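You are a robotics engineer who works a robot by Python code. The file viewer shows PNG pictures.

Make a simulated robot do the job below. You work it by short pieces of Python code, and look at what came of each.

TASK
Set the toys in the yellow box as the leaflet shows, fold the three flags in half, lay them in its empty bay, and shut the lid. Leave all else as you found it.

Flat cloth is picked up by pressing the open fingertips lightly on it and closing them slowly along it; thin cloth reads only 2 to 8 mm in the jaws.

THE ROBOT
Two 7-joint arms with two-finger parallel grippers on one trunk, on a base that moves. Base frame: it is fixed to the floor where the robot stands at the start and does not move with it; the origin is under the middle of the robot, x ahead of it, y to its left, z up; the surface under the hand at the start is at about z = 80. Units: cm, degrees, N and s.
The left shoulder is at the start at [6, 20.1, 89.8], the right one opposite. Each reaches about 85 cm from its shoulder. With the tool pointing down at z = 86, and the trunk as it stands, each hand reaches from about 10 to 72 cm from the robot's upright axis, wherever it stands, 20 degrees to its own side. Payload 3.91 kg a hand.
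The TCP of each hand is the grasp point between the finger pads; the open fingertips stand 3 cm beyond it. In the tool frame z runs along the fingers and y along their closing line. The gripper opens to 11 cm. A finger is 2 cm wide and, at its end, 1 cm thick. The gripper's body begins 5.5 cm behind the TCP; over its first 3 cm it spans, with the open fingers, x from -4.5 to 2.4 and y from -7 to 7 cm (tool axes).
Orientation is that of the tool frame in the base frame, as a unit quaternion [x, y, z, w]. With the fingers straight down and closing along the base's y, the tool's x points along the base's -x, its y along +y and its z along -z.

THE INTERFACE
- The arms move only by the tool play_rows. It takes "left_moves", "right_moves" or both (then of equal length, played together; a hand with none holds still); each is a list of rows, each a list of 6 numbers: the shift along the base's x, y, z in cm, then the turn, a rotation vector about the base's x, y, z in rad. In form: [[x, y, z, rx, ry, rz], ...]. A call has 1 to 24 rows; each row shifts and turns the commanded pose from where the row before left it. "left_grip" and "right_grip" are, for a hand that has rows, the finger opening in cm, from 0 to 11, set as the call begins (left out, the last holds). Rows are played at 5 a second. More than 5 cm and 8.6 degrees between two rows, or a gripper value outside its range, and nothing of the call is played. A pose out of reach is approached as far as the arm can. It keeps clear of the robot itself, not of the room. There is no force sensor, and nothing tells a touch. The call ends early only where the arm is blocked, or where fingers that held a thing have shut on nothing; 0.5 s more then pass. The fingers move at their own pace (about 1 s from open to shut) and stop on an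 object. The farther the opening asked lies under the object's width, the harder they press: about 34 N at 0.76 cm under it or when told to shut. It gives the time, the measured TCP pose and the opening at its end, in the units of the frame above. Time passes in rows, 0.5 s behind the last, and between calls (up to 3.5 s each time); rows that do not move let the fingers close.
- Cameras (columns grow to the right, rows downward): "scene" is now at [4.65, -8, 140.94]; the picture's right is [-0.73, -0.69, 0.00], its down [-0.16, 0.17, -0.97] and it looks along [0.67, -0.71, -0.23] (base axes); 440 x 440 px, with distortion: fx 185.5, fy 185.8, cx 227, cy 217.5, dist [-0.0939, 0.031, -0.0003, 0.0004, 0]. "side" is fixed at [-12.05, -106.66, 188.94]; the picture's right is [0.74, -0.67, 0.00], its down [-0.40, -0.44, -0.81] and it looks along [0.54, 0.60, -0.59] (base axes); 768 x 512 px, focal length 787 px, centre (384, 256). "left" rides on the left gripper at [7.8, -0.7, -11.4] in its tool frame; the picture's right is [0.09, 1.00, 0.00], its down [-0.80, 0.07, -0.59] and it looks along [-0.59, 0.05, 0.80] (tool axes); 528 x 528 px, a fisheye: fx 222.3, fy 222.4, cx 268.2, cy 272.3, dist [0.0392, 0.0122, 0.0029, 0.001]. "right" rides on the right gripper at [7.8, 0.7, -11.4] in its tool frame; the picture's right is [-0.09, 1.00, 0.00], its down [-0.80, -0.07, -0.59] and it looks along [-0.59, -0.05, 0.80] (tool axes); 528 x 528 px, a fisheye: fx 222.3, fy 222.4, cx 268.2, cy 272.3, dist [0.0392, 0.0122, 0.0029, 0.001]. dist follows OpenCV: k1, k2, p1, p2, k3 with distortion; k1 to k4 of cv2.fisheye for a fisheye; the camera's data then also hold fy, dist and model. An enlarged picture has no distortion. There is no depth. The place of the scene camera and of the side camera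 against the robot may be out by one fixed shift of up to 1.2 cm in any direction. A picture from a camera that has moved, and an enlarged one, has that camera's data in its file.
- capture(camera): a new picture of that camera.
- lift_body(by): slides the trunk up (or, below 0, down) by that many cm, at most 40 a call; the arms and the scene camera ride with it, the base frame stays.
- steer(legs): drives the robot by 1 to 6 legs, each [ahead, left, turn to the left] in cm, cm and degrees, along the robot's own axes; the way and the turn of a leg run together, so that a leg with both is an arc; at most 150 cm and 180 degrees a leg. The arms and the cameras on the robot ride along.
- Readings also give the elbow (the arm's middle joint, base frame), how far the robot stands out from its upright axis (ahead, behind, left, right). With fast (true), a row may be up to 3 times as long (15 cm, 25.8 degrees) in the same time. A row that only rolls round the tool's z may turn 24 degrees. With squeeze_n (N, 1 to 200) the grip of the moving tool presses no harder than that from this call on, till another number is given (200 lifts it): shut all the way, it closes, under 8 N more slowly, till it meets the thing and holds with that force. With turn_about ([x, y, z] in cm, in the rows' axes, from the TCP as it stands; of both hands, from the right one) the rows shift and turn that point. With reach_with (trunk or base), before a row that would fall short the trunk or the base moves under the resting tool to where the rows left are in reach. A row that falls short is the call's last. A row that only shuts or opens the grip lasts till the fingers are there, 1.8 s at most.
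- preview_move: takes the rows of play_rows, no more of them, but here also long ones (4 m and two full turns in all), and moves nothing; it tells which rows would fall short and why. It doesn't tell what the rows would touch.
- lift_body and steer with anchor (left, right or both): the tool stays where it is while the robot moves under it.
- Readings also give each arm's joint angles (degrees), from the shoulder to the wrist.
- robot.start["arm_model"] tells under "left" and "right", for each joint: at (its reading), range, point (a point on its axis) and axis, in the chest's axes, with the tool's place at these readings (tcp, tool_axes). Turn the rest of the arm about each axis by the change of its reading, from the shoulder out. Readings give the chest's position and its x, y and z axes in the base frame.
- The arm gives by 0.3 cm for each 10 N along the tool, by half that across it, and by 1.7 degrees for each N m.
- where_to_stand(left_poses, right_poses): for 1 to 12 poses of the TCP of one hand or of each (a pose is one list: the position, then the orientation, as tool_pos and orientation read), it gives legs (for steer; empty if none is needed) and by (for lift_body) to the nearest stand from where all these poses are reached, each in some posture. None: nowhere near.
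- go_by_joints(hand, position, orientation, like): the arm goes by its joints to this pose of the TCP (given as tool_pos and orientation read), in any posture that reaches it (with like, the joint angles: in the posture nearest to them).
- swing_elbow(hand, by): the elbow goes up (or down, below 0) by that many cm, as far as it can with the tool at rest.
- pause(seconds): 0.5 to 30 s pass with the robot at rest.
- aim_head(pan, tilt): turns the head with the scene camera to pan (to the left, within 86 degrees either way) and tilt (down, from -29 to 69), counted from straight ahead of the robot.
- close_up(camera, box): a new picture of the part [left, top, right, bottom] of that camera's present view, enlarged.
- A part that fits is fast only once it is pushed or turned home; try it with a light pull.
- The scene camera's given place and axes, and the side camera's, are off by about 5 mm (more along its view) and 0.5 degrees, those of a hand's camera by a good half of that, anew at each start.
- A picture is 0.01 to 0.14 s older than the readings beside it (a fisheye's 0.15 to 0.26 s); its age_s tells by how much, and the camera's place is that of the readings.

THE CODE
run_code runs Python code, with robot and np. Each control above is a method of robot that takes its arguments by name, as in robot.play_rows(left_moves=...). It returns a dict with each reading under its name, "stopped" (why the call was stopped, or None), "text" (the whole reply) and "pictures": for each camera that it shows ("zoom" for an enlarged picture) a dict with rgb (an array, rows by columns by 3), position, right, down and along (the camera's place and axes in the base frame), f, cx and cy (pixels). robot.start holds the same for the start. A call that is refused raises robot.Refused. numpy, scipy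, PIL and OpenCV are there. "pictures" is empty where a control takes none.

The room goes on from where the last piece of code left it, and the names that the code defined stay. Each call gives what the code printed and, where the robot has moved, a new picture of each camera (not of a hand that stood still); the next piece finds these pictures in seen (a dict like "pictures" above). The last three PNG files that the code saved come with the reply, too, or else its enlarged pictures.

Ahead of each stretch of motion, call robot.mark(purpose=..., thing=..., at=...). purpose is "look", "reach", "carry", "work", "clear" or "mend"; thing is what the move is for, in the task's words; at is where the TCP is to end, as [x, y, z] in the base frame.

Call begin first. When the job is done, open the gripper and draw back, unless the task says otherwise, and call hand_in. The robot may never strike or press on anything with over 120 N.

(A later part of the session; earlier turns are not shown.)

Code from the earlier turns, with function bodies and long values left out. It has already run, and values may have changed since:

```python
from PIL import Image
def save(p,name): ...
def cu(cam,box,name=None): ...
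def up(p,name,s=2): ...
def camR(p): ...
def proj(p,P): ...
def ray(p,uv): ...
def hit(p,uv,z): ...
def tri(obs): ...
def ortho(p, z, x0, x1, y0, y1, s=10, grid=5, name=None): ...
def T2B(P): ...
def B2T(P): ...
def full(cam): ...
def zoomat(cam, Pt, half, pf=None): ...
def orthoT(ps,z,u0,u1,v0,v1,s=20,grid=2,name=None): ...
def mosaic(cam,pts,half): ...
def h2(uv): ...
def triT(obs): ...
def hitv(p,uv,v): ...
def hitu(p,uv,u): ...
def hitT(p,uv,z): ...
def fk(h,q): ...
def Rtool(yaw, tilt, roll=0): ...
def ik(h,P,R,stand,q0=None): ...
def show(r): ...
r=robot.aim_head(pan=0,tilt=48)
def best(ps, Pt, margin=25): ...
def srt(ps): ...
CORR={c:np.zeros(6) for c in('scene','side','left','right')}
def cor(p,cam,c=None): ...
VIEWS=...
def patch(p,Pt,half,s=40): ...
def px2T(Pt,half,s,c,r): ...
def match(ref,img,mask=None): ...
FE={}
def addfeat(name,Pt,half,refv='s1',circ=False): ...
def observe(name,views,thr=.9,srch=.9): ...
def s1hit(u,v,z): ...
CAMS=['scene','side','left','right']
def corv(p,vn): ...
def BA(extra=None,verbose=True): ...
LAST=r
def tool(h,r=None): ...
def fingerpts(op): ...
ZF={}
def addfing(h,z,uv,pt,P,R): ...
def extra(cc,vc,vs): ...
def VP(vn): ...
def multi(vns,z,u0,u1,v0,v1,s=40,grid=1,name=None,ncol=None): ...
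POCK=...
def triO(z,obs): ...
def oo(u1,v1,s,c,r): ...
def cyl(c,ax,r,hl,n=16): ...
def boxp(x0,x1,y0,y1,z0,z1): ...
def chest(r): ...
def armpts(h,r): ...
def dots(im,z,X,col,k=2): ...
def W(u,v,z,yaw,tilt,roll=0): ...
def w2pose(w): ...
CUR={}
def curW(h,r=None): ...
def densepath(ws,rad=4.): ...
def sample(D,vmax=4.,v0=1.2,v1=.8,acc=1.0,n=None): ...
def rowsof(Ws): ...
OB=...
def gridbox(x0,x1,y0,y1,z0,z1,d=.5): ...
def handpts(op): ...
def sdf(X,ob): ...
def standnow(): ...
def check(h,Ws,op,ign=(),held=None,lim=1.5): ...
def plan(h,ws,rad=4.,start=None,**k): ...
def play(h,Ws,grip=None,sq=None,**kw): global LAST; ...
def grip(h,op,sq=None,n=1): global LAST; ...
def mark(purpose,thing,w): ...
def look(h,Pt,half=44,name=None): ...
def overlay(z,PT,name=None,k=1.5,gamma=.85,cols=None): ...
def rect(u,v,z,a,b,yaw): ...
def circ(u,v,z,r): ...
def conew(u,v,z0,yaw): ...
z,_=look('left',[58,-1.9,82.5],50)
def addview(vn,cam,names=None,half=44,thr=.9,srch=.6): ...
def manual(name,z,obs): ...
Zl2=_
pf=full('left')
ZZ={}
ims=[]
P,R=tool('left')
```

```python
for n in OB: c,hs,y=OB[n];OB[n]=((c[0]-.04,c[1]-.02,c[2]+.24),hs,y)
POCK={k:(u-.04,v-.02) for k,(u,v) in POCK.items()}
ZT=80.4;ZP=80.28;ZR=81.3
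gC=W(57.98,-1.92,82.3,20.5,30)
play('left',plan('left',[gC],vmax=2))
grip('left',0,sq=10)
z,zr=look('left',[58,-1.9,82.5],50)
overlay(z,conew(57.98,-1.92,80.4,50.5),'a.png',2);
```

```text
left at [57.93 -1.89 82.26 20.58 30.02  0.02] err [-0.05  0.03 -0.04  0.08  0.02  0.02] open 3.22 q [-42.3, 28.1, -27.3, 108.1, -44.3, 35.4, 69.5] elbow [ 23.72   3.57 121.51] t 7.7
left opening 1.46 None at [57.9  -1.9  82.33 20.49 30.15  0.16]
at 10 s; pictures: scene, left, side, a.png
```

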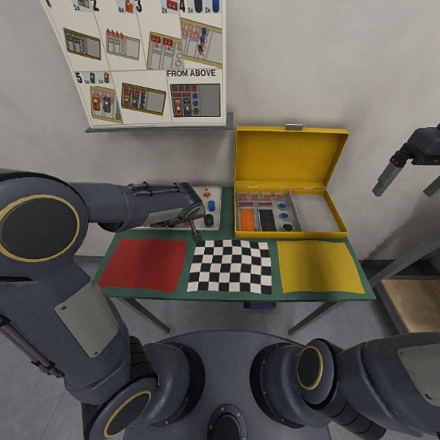

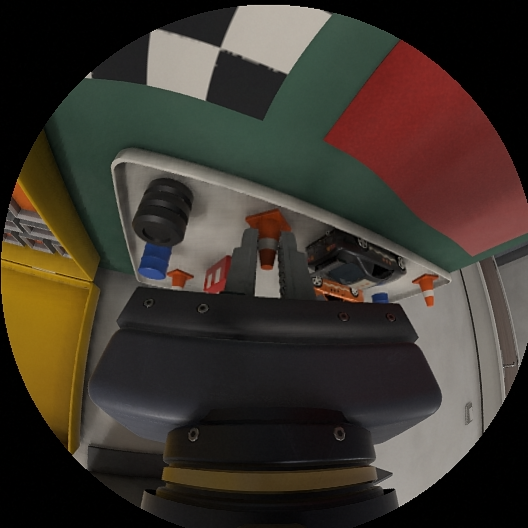

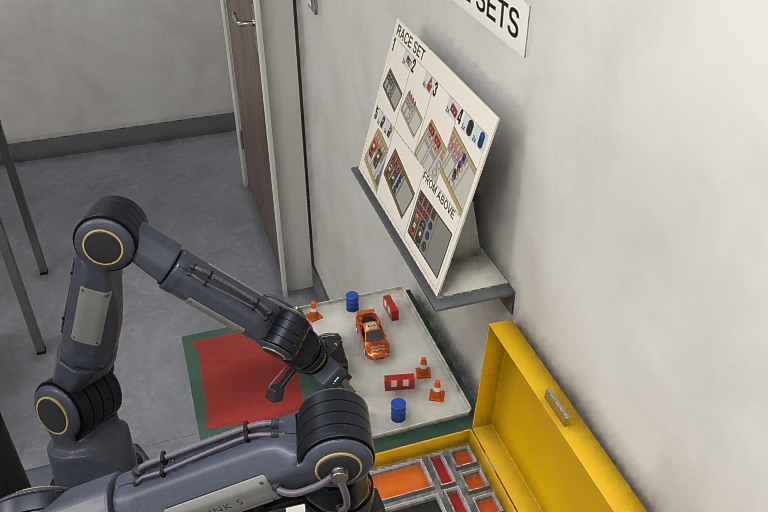

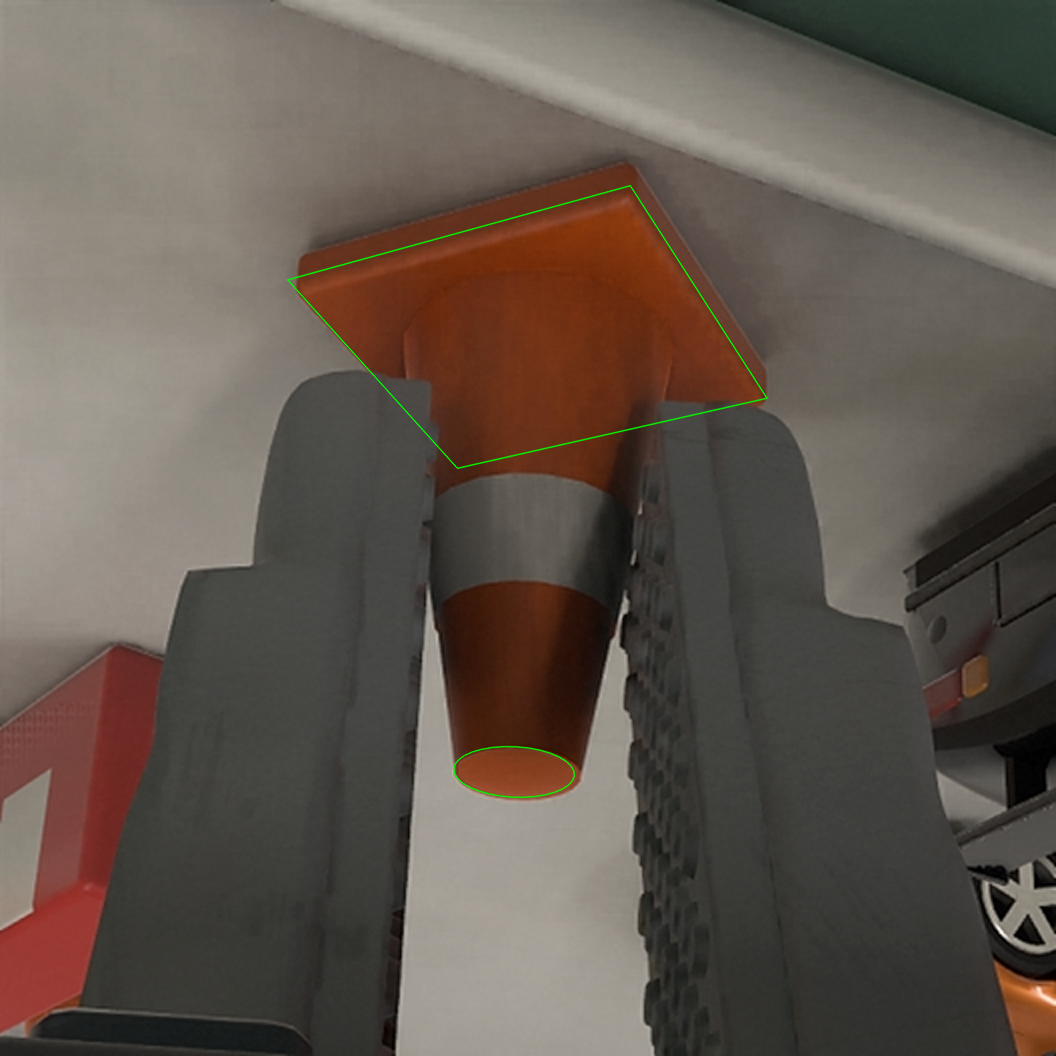

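```python
HC=gridbox(-1.6,1.6,-1.6,1.6,-1.9,-1.5)
def pocketw(k):
    u,v=POCK[k]
    if k[0]=='c': return [rect(u,v,ZR,1.915,1.915,-.48)]
    if k[0]=='b': return [rect(u,v,ZR,1.31,3.31,-.48)]
    if k in'OB': return [rect(u,v,ZR,6.74,3.07,-.48)]
    return [circ(u,v,ZR,1.93 if k[0]=='d' else 2.36)]
pC=W(*POCK['c4'],82.3-.1,20.5-51,30)
Wp=plan('left',[gC+[0,0,5.5,0,0,0],pC+[-.3,.5,5.3,0,0,0],pC+[0,0,1.8,0,0,0]],rad=3)
check('left',Wp,1.5,ign=('cC',),held=HC,lim=1)
mark('carry','cone',pC)
play('left',Wp)
del OB['cC']
c=curW('left')
z,zr=look('left',c[:3]-[0,0,1],55)
overlay(z,conew(c[0]+.05,c[1]-.06,c[2]-1.9,c[3]+30)+pocketw('c4')+pocketw('c3')+pocketw('d1'),'a.png',2);
```

```text
rows 14 ik err 0.0 q [-37.  77.   5.  24. -26.  62.  11.] {'Htable': (0.49, 0), 'Htray': (-0.01, 0), 'HwallB': (0.45, 14), 'Hrims': (0.81, 14)}
left at [ 72.53 -38.54  83.92 -30.48  29.9   -0.04] err [ 0.04 -0.02 -0.08  0.02 -0.1  -0.04] open 1.46 q [-36.7, 76.4, 4.7, 25.7, -25.6, 61.2, 11.1] elbow [ 38.4  -12.31 104.  ] t 13.1
at 13 s; pictures: scene, left, side, a.png
```

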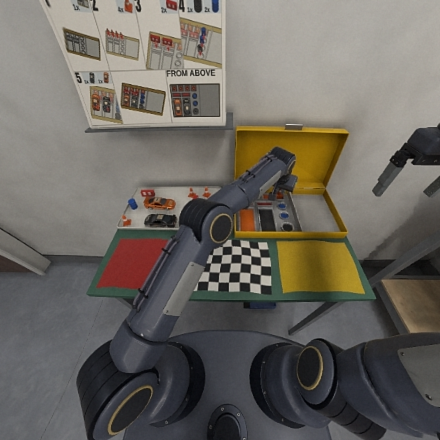

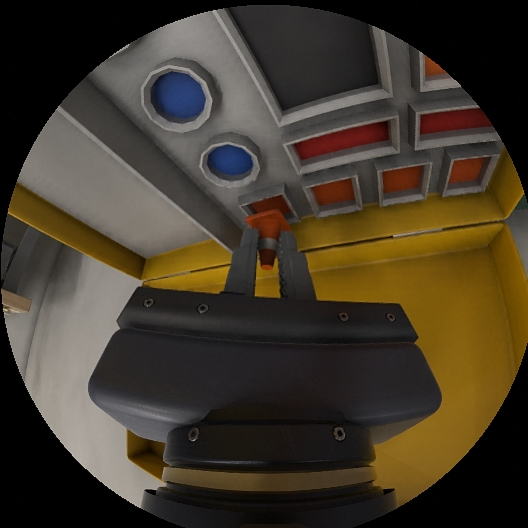

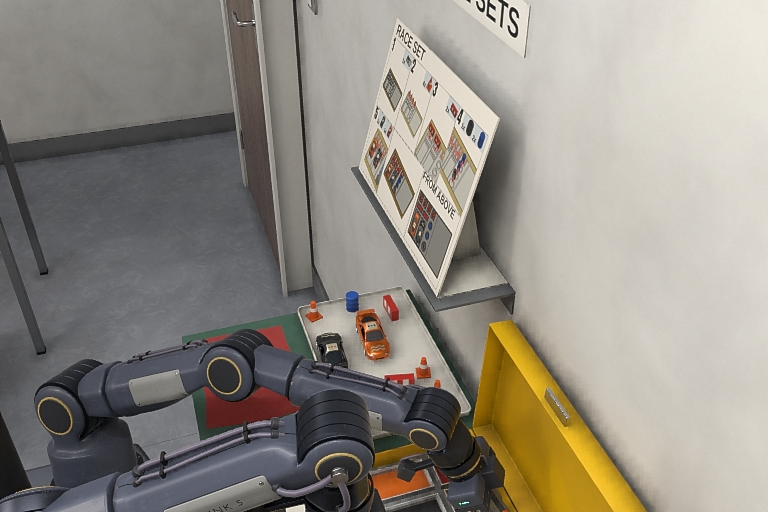

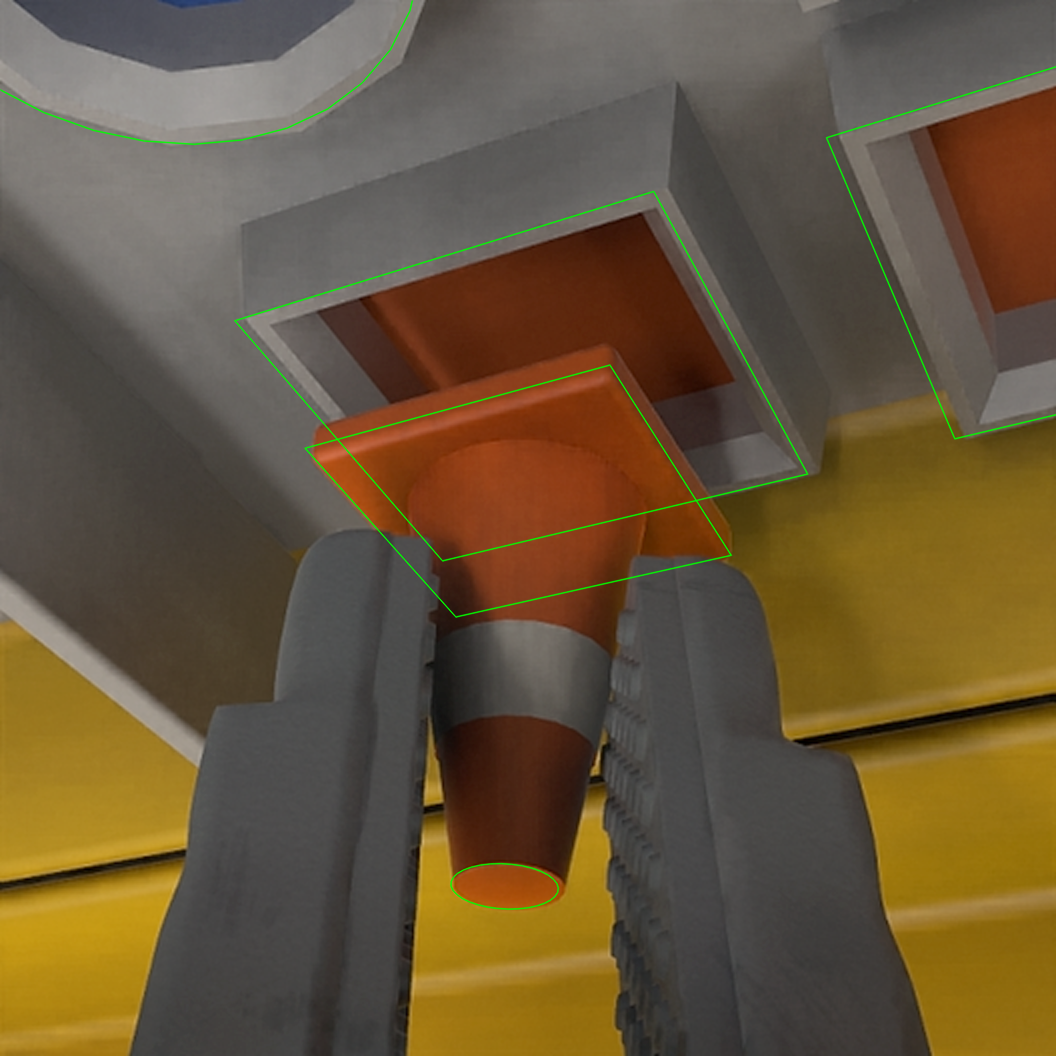

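```python
Xr=hitT(z,h2((668,188)),ZR);print(Xr,hitu(z,h2((679,82)),Xr[0]))
pC=W(72.46,-38.43,82.2,-30.5,30)
play('left',plan('left',[pC],vmax=1))
mark('clear','cone',pC)
grip('left',3.0)
z,zr=look('left',pC[:3]-[0,0,1],55)
overlay(z,conew(72.53,-38.44,80.2,-.5)+pocketw('c4'),'a.png',2);
```

```text
[ 70.61 -36.47  81.3 ] [ 70.61 -36.4   80.24]
left at [ 72.45 -38.46  82.24 -30.39  30.06  -0.11] err [-0.01 -0.03  0.04  0.11  0.06 -0.11] open 1.46 q [-36.3, 76.0, 4.2, 29.5, -25.8, 57.8, 12.1] elbow [ 38.51 -12.05 104.1 ] t 14.4
left opening 2.98 None at [ 72.45 -38.33  82.22 -30.48  29.9   -0.04]
at 15 s; pictures: scene, left, side, a.png
```

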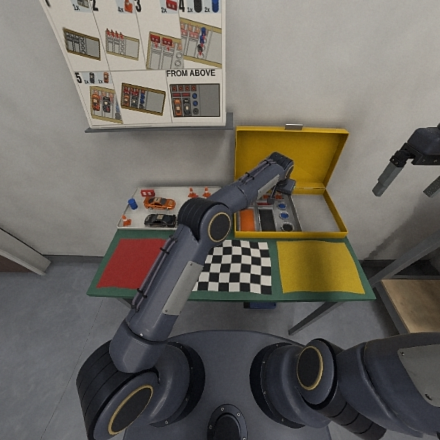

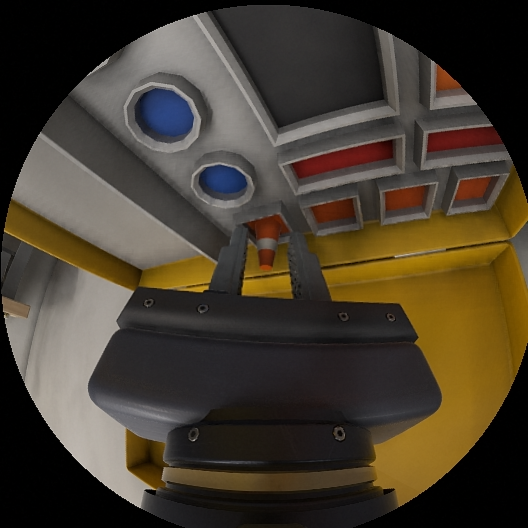

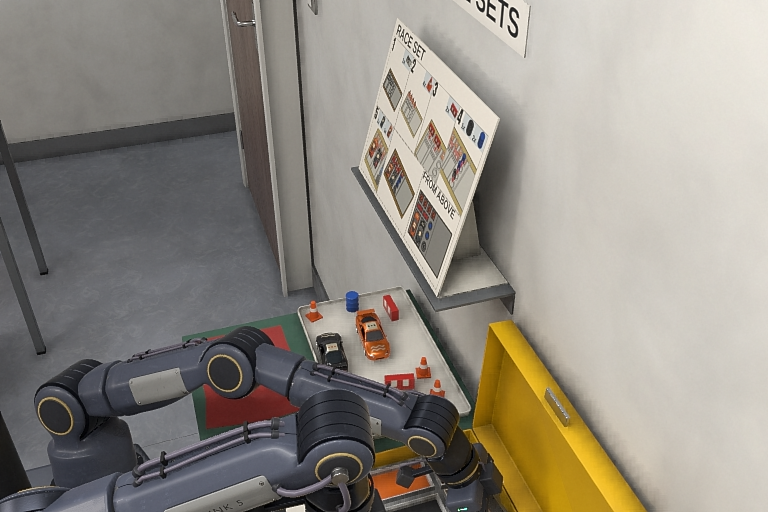

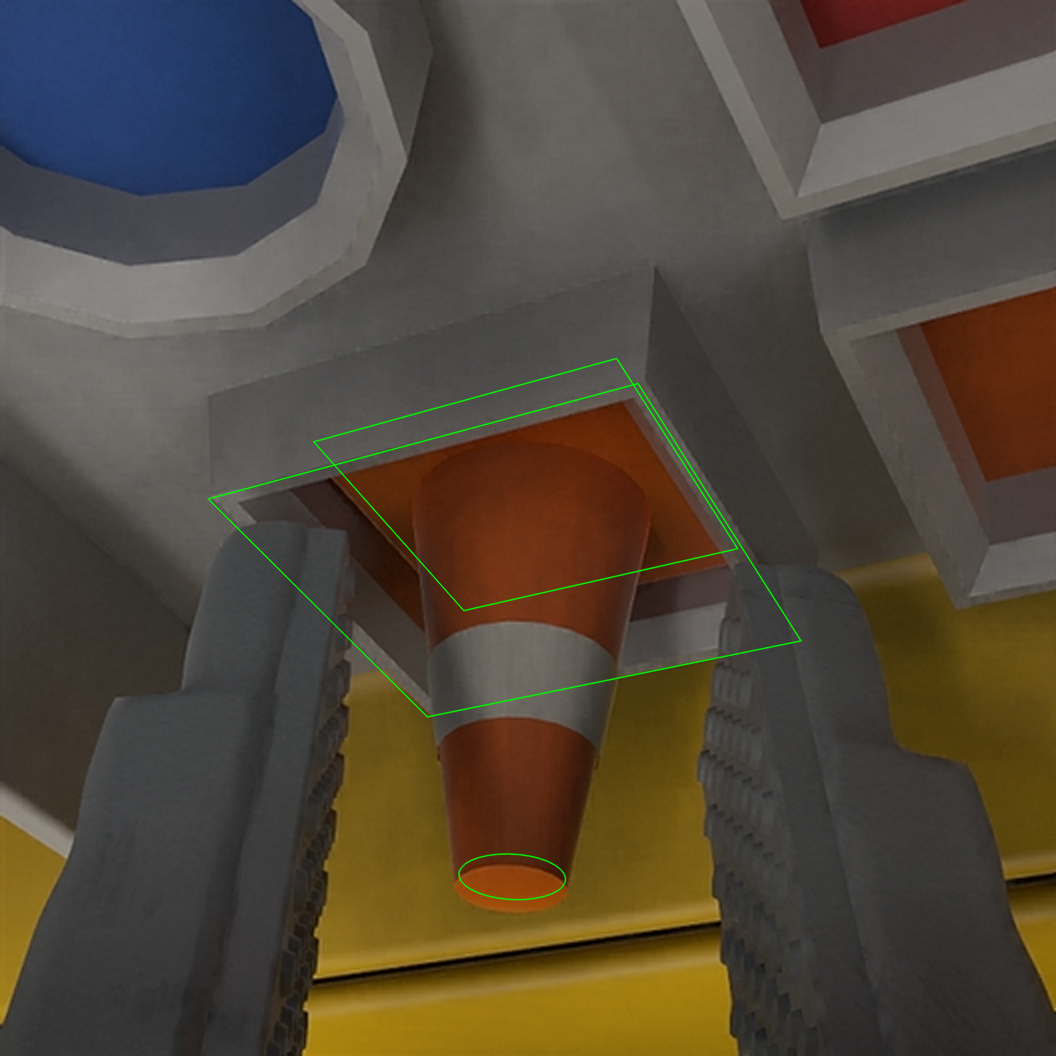

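```python
ZP=80.3
POCK={k:(u+.02,v+.05) for k,(u,v) in POCK.items()}
OB['c4']=((*POCK['c4'],82.3),(.8,.8,2),0)
UP=np.array([0,0,1,0,0,0.])
def fetch(h,g,via,op,thing,ign,sq=10,rad=3,go=True):
    Wp=plan(h,via+[g],rad=rad,v1=.6)
    check(h,Wp,op,ign=ign,lim=1)
    if not go: return
    mark('reach',thing,g)
    if play(h,Wp,grip=op): grip(h,0,sq=sq)
def carry(h,p,via,hover,op,thing,ign,held,rad=3,go=True,start=None):
    Wp=plan(h,via+[p+hover*UP],rad=rad,start=start)
    check(h,Wp,op,ign=ign,held=held,lim=1)
    if not go: return
    mark('carry',thing,p);play(h,Wp)
gB=W(73.99,-7.61,82.3,-40,30);pB=W(*POCK['c3'],82.22,-10.8,30)
v1=[pC+[-.8,.5,4.5,0,0,0],gB+[-1,0,4.5,0,0,0]]
v2=[gB+[0,0,4.6,0,0,0],pB+[-.3,.3,4.6,0,0,0]]
fetch('left',gB,v1,3.0,'cone',('cB','c4'),go=False)
carry('left',pB,v2,1.8,1.5,'cone',('cB',),HC,go=False,start=gB)
```

```text
rows 12 ik err 0.0 q [ -1.  48.  15.  66. -19.  46. -25.] {'wallB': (0.67, 0), 'rims': (0.43, 0)}
rows 11 ik err 0.0 q [-38.  70.  -3.  38. -29.  59.  34.] {'Htable': (0.46, 0), 'Htray': (-0.04, 0), 'shelf': (0.95, 3), 'HwallB': (0.75, 11), 'Hrims': (0.83, 11)}
at 15 s; pictures: none, as the robot has not moved
```

```python
fetch('left',gB,v1,3.0,'cone',('cB','c4'))
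gBm=curW('left')
if 1.2<LAST['left_opening']<1.8:
    carry('left',pB,v2,1.8,1.5,'cone',('cB',),HC)
    del OB['cB']
c=curW('left')
z,zr=look('left',c[:3]-[0,0,1],55)
overlay(z,conew(c[0],c[1],c[2]-1.9,c[3]+10.3)+pocketw('c3')+pocketw('c2')+pocketw('b2'),'a.png',2);
```

```text
rows 12 ik err 0.0 q [ -1.  48.  15.  66. -19.  46. -25.] {'wallB': (0.67, 0), 'rims': (0.43, 0)}
left at [ 73.91  -7.74  82.33 -39.84  30.11  -0.28] err [-0.08 -0.13  0.03  0.16  0.11 -0.28] open 2.98 q [-1.1, 47.3, 13.7, 66.5, -17.9, 45.7, -25.3] elbow [ 36.81  10.85 111.5 ] t 18.8
left opening 1.46 None at [ 73.93  -7.71  82.4  -40.07  30.2   -0.16]
rows 11 ik err 0.0 q [-39.  71.  -6.  37. -26.  59.  33.] {'Htable': (0.56, 0), 'Htray': (0.06, 0), 'shelf': (0.97, 3), 'HwallB': (0.75, 11), 'Hrims': (0.83, 11)}
left at [ 72.58 -33.19  83.99 -11.12  29.95   0.06] err [ 0.03  0.07 -0.03 -0.32 -0.05  0.06] open 1.46 q [-39.4, 69.9, -6.5, 38.3, -25.6, 58.1, 32.4] elbow [ 36.56 -11.58 107.7 ] t 23.7
at 24 s; pictures: scene, left, side, a.png
```

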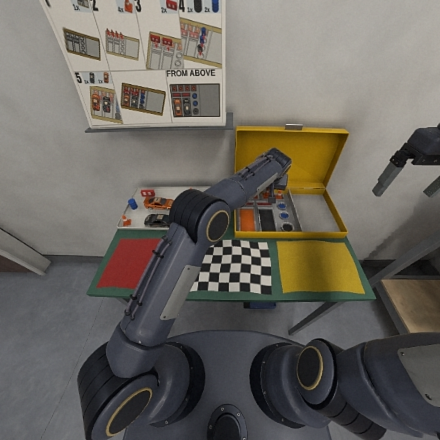

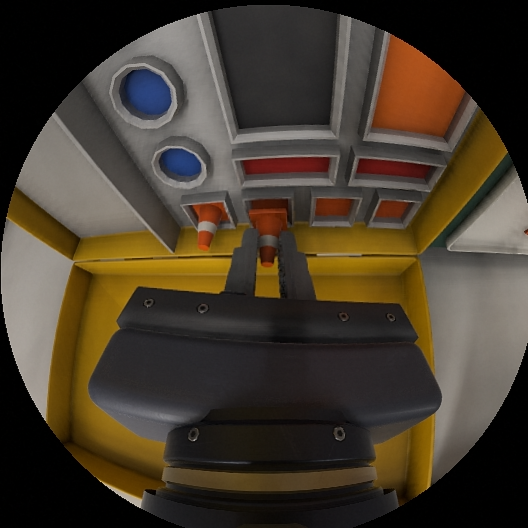

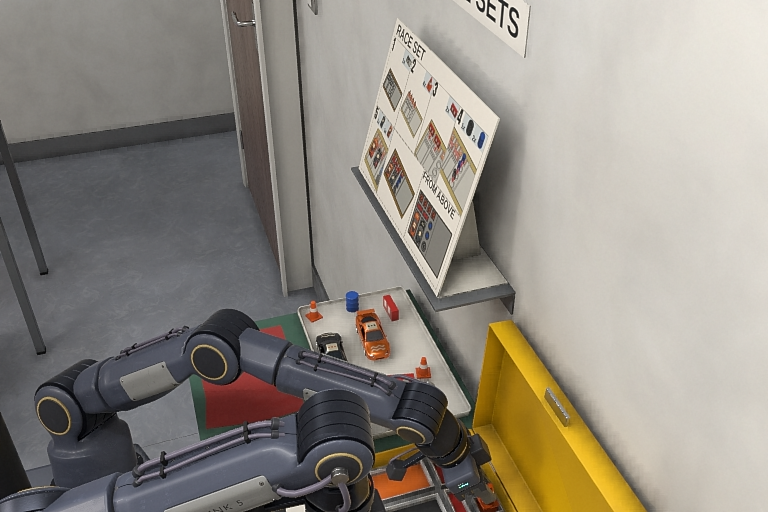

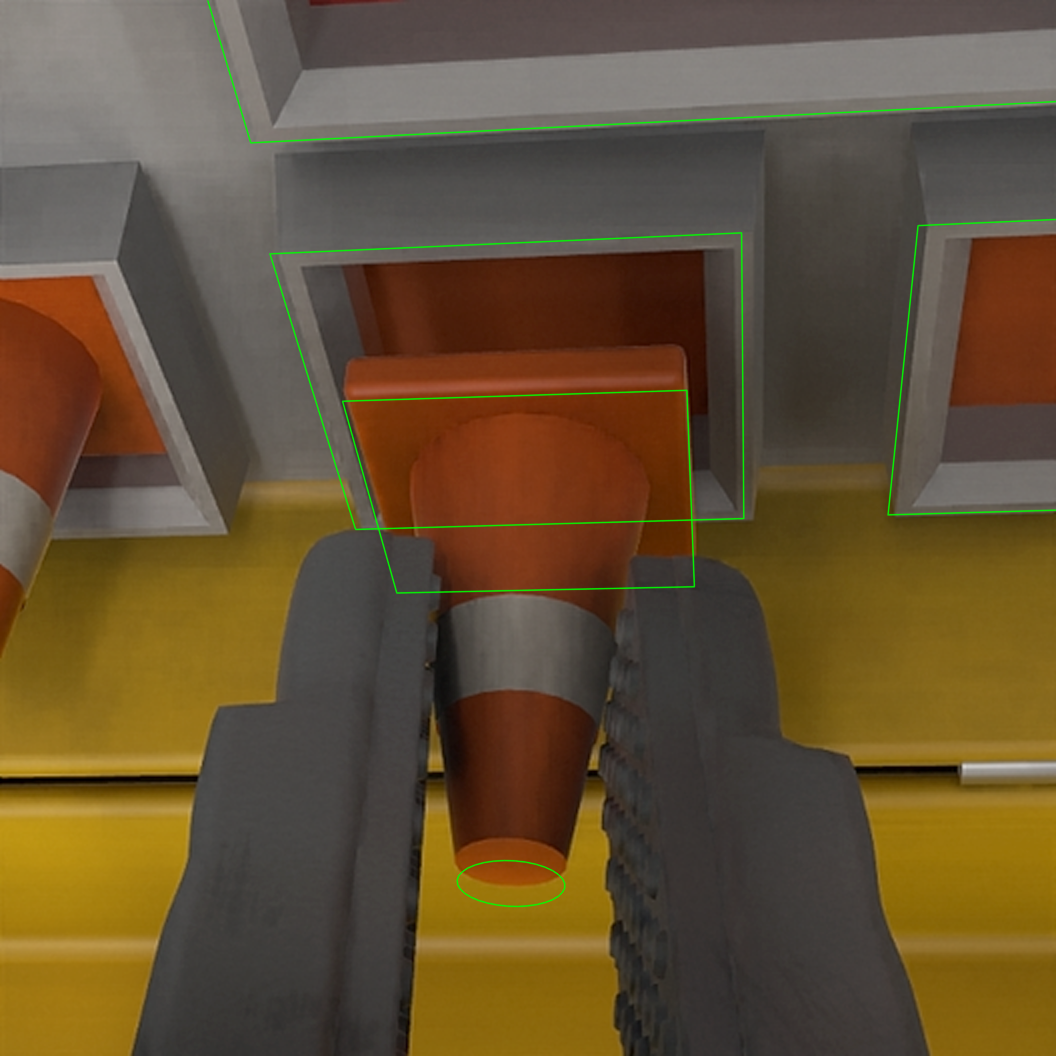

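```python
def put(h,p,op,thing):
    mark('carry',thing,p)
    play(h,plan(h,[p],vmax=1,v0=.9,v1=.6))
    mark('clear',thing,p);grip(h,op)
pB=W(POCK['c3'][0]+.04,POCK['c3'][1]+.07,82.35,-10.8,30)
put('left',pB,3.0,'cone')
z,zr=look('left',pB[:3]-[0,0,1],55)
overlay(z,conew(*POCK['c3'],ZP,-.5)+pocketw('c3'),'a.png',1.5);
OB['c3']=((*POCK['c3'],82.3),(.8,.8,2),0)
gA=W(73.74,-1.15,82.3,-15,30);pA=W(POCK['c2'][0],POCK['c2'][1]+.06,82.25,-.5,30)
v1=[pB+[-.8,.2,4.5,0,0,0],gA+[-.7,0,4.5,0,0,0]]
v2=[gA+[0,0,4.6,0,0,0],pA+[-.3,.3,4.6,0,0,0]]
fetch('left',gA,v1,3.0,'cone',('cA','c3'),go=False)
carry('left',pA,v2,1.8,1.5,'cone',('cA',),HC,go=False,start=gA)
```

```text
left at [ 72.55 -33.24  82.4  -10.75  29.81   0.04] err [-0.04 -0.05  0.05  0.05 -0.19  0.04] open 1.46 q [-39.4, 70.6, -7.1, 39.8, -25.8, 56.1, 33.8] elbow [ 36.73 -11.73 107.3 ] t 24.5
left opening 3.04 None at [ 72.55 -33.22  82.25 -10.72  29.77   0.14]
rows 13 ik err 0.0 q [ -7.  42.  -1.  74. -21.  38.   0.] {'rims': (0.45, 0), 'bar2': (0.54, 13)}
rows 11 ik err 0.0 q [-39.  65. -10.  47. -28.  57.  43.] {'Htable': (0.46, 0), 'Htray': (-0.04, 0), 'bar2': (0.95, 0), 'Hrims': (0.86, 11)}
at 25 s; pictures: scene, left, side, a.png
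```

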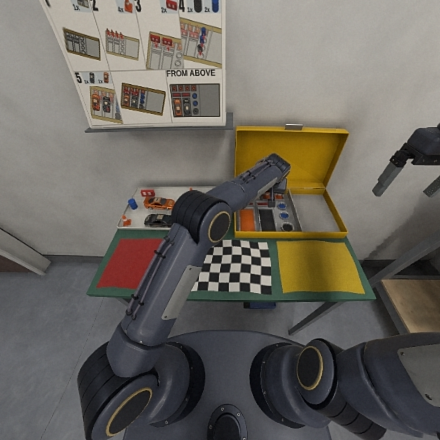

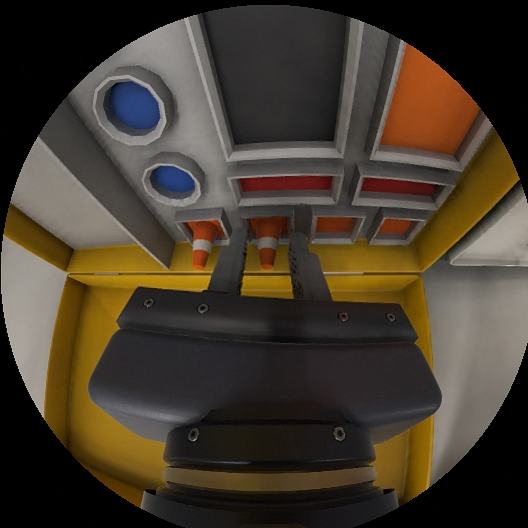

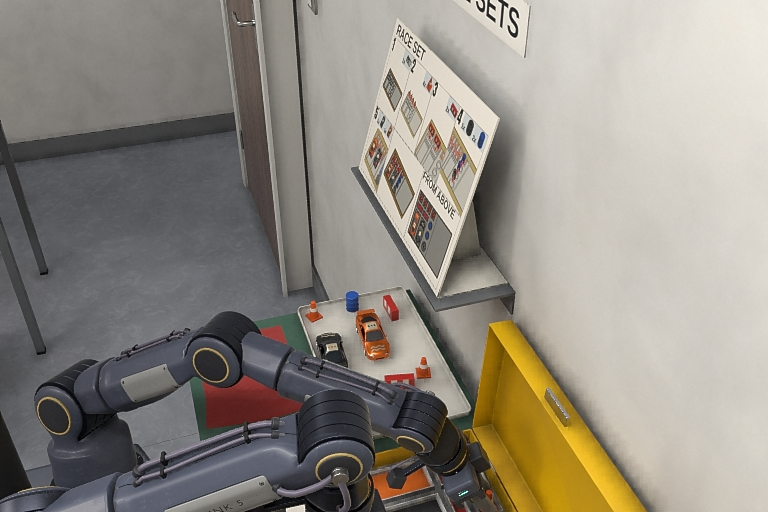

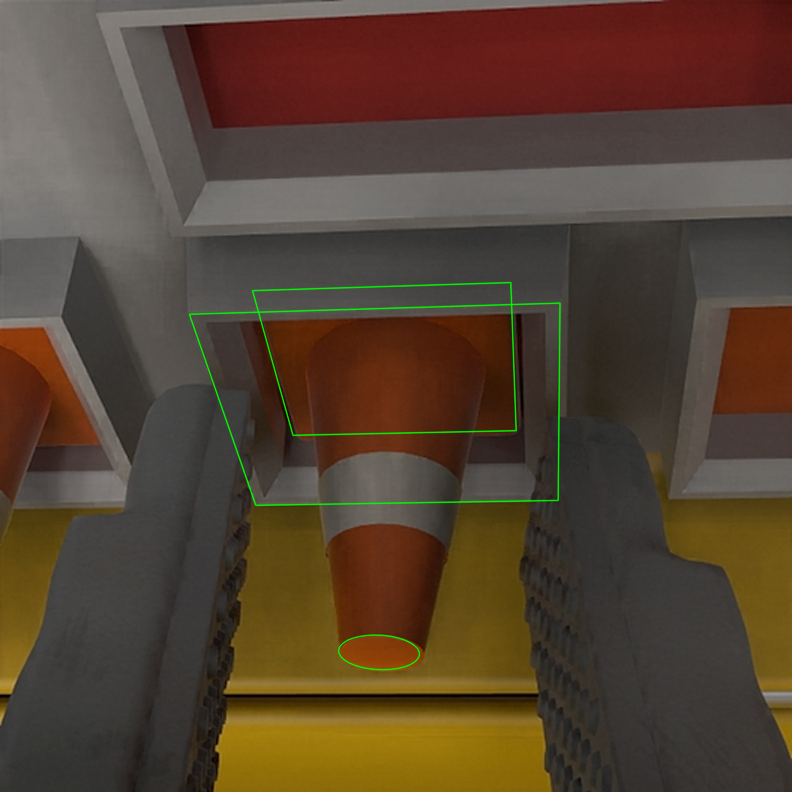

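```python
EST={'left':(curW('left')+pB)/2}
def est(h): return EST[h].copy() if h in EST else curW(h)
def plan(h,ws,rad=4.,start=None,**k):
    return sample(densepath([est(h) if start is None else start]+list(ws),rad),**k)
def upd(h,T,K):
    CUR[h]=T;c=curW(h);d=c-T
    EST[h]=c if (np.abs(d[:3]).max()>.35 or np.abs(d[3:]).max()>1.2) else T+K*d
    return c
def play(h,Ws,grip=None,sq=None,**kw):
    global LAST
    rows=rowsof(Ws)
    for i in range(0,len(rows),24):
        a={h+'_moves':rows[i:i+24]}
        if grip is not None: a[h+'_grip']=grip
        if sq is not None: a['squeeze_n']=sq
        LAST=robot.play_rows(**a,**kw)
        if LAST['stopped']: print('STOPPED',LAST['stopped'],LAST['text']);break
    c=upd(h,Ws[-1],.4)
    print(h,'at',c,'err',(c-Ws[-1]),'open',LAST[h+'_opening'],'q',LAST[h+'_joint angles'],'elbow',B2T(LAST[h+'_elbow']),'t',LAST['clock'])
    return not LAST['stopped']
def grip(h,op,sq=None,n=1):
    global LAST
    a={h+'_moves':[[0]*6]*n,h+'_grip':op}
    if sq is not None: a['squeeze_n']=sq
    LAST=robot.play_rows(**a);c=upd(h,est(h),.35);print(h,'opening',LAST[h+'_opening'],LAST['stopped'],'at',c)
fetch('left',gA,v1,3.0,'cone',('cA','c3'))
gAm=est('left')
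if 1.2<LAST['left_opening']<1.8:
    carry('left',pA,v2,1.8,1.5,'cone',('cA',),HC)
    del OB['cA']
c=curW('left')
z,zr=look('left',c[:3]-[0,0,1],55)
overlay(z,conew(c[0],c[1],c[2]-1.9,c[3])+pocketw('c1')+pocketw('c2')+pocketw('b2'),'a.png',2);print(gAm,est('left'))
```

```text
rows 13 ik err 0.0 q [ -7.  42.  -1.  74. -21.  38.   0.] {'rims': (0.51, 0), 'bar2': (0.54, 13)}
left at [ 73.77  -1.14  82.32 -14.74  30.14  -0.29] err [ 0.03  0.01  0.02  0.26  0.14 -0.29] open 3.04 q [-6.3, 41.6, 0.6, 74.3, -22.3, 38.0, 1.2] elbow [ 34.33   9.78 114.4 ] t 28.3
left opening 1.46 None at [ 73.8   -1.17  82.34 -14.8   30.2   -0.12]
rows 11 ik err 0.0 q [-39.  65. -10.  46. -28.  57.  43.] {'Htable': (0.48, 0), 'Htray': (-0.02, 0), 'bar2': (0.97, 0), 'Hrims': (0.86, 11)}
left at [ 72.64 -28.04  83.99  -0.5   30.1   -0.06] err [ 0.04 -0.05 -0.06  0.    0.1  -0.06] open 1.46 q [-39.5, 64.9, -10.9, 47.0, -27.1, 56.2, 42.9] elbow [ 35.67 -10.01 109.9 ] t 32.6
[ 73.77  -1.16  82.32 -14.86  30.11  -0.12] [ 72.62 -28.01  84.03  -0.5   30.04  -0.02]
at 33 s; pictures: scene, left, side, a.png
```

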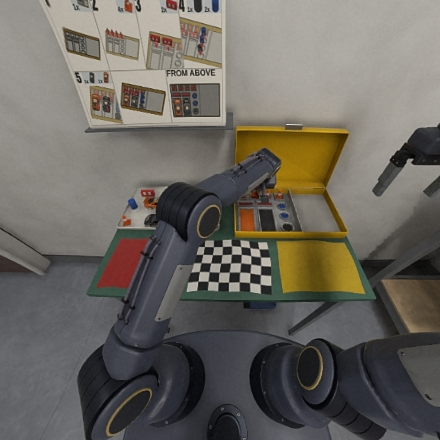

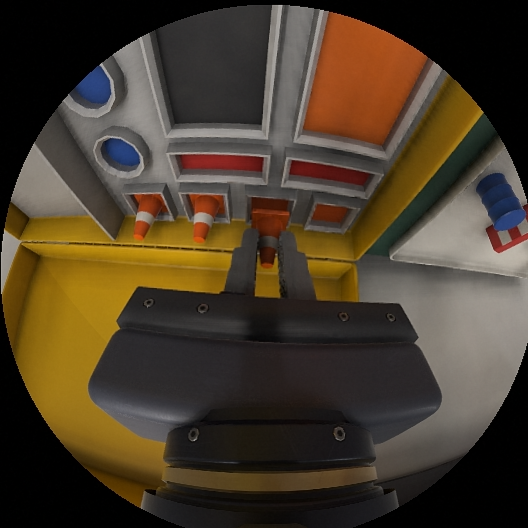

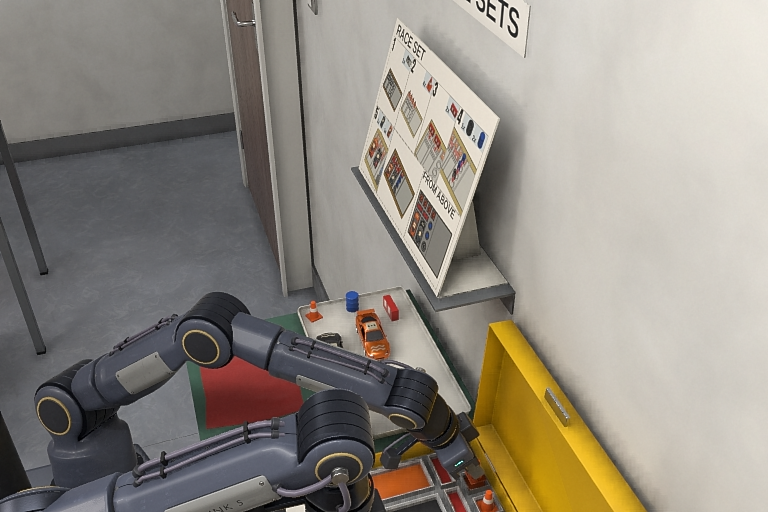

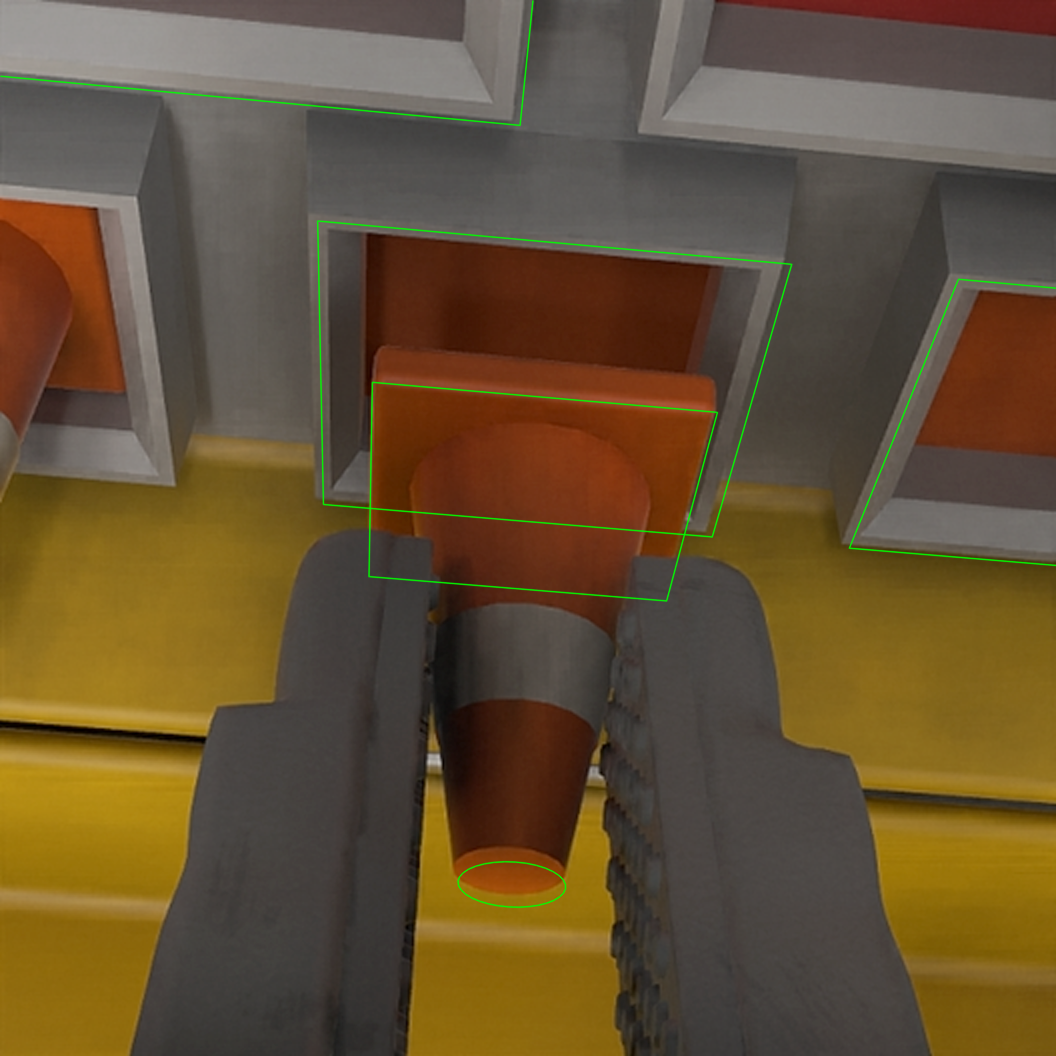

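```python
pA=W(72.6,-28.07,82.3,-.5,30)
put('left',pA,3.0,'cone')
z,zr=look('left',pA[:3]-[0,0,1],55)
overlay(z,conew(*POCK['c2'],ZP,-.5)+pocketw('c2'),'a.png',1.5);
OB['c2']=((*POCK['c2'],82.3),(.8,.8,2),0)
gD=W(57.93,22.05,82.3,15.9,30);pD=W(*POCK['c1'],82.28,-.5,30)
v1=[pA+[-.8,.2,4.5,0,0,0],gD+[.5,0,4.8,0,0,0]]
v2=[gD+[0,0,5.2,0,0,0],pD+[-.3,0,4.8,0,0,0]]
fetch('left',gD,v1,3.0,'cone',('cD','c2'),go=False)
carry('left',pD,v2,1.8,1.5,'cone',('cD',),HC,go=False,start=gD)
```

```text
left at [ 72.62 -28.1   82.34  -0.52  30.23  -0.14] err [ 0.02 -0.03  0.04 -0.02  0.23 -0.14] open 1.46 q [-39.4, 65.6, -11.4, 48.8, -27.3, 53.7, 44.0] elbow [ 35.84 -10.15 109.6 ] t 33.6
left opening 2.94 None at [ 72.6  -28.07  82.19  -0.5   30.1   -0.06]
rows 18 ik err 0.0 q [ -3.  16. -23. 104. -21.  25.  10.] {'rims': (0.48, 0), 'trayL': (0.93, 18)}
rows 16 ik err 0.0 q [-36.  59. -11.  57. -28.  51.  41.] {'Htable': (0.46, 0), 'HtrayF': (0.97, 0), 'Htray': (-0.04, 0), 'Hrims': (0.89, 16)}
at 34 s; pictures: scene, left, side, a.png
```

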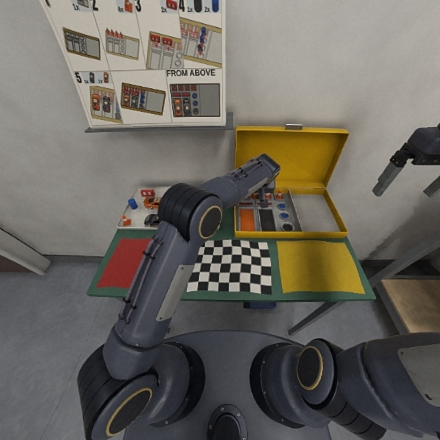

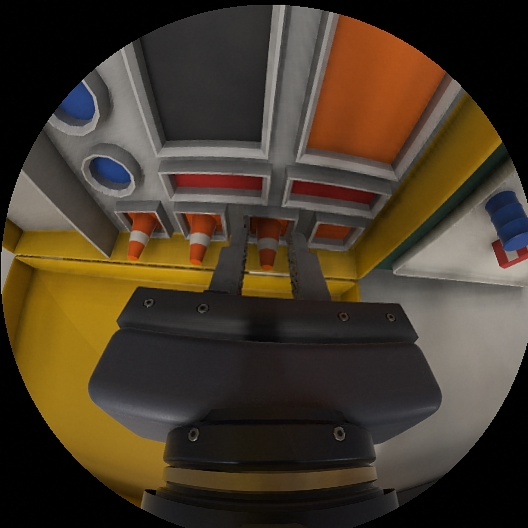

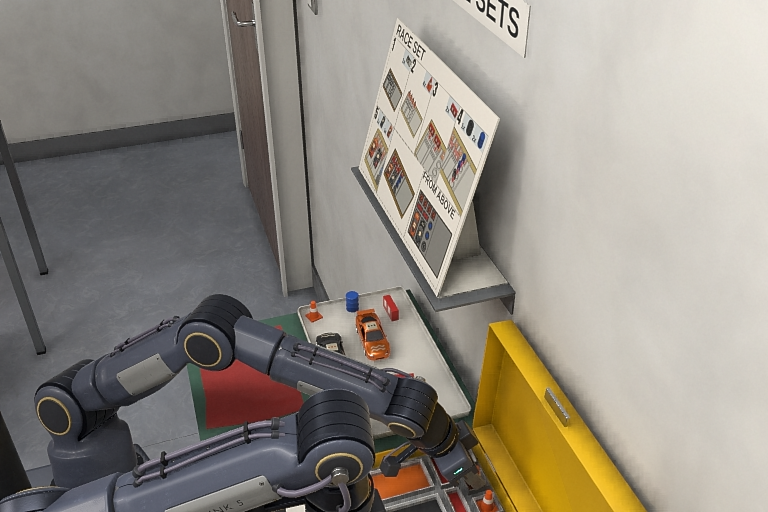

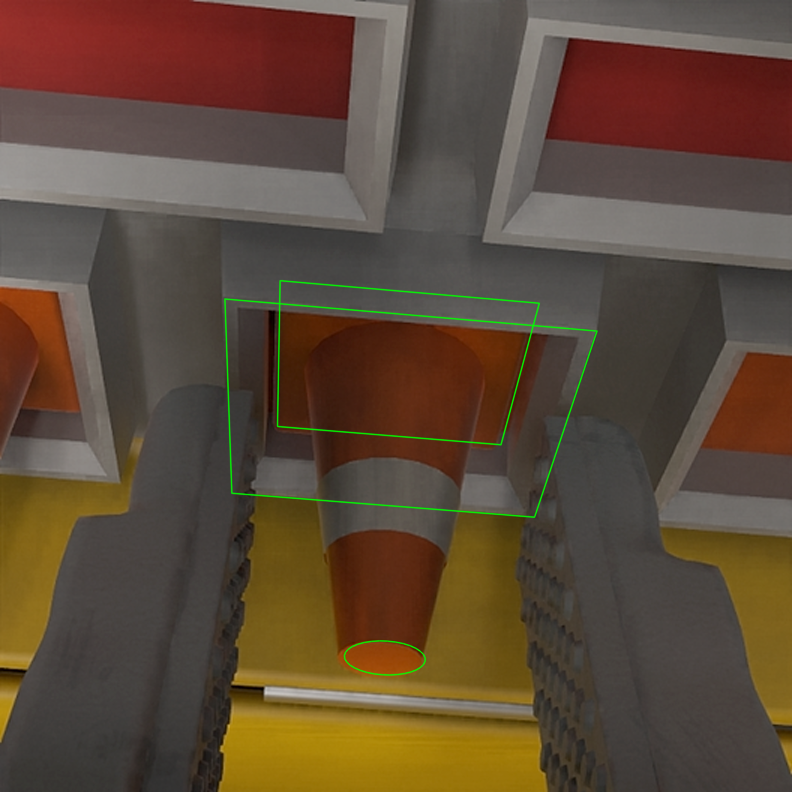

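```python
fetch('left',gD,v1,3.0,'cone',('cD','c2'))
gDm=est('left')
# pictures of the neighbours from here, while the hand rests anyway
pf=full('left');Zb1=zoomat('left',[73.75,18.1,82],40,pf);Zcar1=zoomat('left',[58.3,8.6,82],70,pf)
if 1.2<LAST['left_opening']<1.8:
    carry('left',pD,v2,1.8,1.5,'cone',('cD',),HC)
    del OB['cD']
c=curW('left')
z,zr=look('left',c[:3]-[0,0,1],55)
overlay(z,conew(c[0],c[1],c[2]-1.9,c[3])+pocketw('c1')+pocketw('c2')+pocketw('b1'),'a.png',2);print(gDm,est('left'))
```

```text
rows 18 ik err 0.0 q [ -3.  16. -23. 104. -21.  25.  10.] {'rims': (0.48, 0), 'trayL': (0.93, 18)}
left at [57.96 21.96 82.29 15.79 29.86 -0.13] err [ 0.03 -0.09 -0.01 -0.11 -0.14 -0.13] open 2.94 q [-1.8, 15.9, -21.5, 104.2, -22.2, 25.8, 10.3] elbow [ 21.19  14.24 120.4 ] t 39.0
left opening 1.49 None at [57.99 21.92 82.3  15.65 30.09 -0.2 ]
rows 16 ik err 0.0 q [-36.  59. -11.  56. -28.  51.  41.] {'Htable': (0.46, 0), 'Htray': (-0.04, 0), 'Hrims': (0.89, 16)}
left at [ 72.69 -22.95  84.16  -0.34  29.95   0.11] err [ 0.05 -0.1   0.08  0.16 -0.05  0.11] open 1.49 q [-36.2, 58.3, -10.4, 56.5, -28.7, 51.5, 41.4] elbow [ 35.24  -6.49 112.3 ] t 44.3
[57.96 21.98 82.3  15.78 30.   -0.1 ] [ 72.66 -22.89  84.11  -0.44  29.98   0.04]
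at 44 s; pictures: scene, left, side, a.png
```

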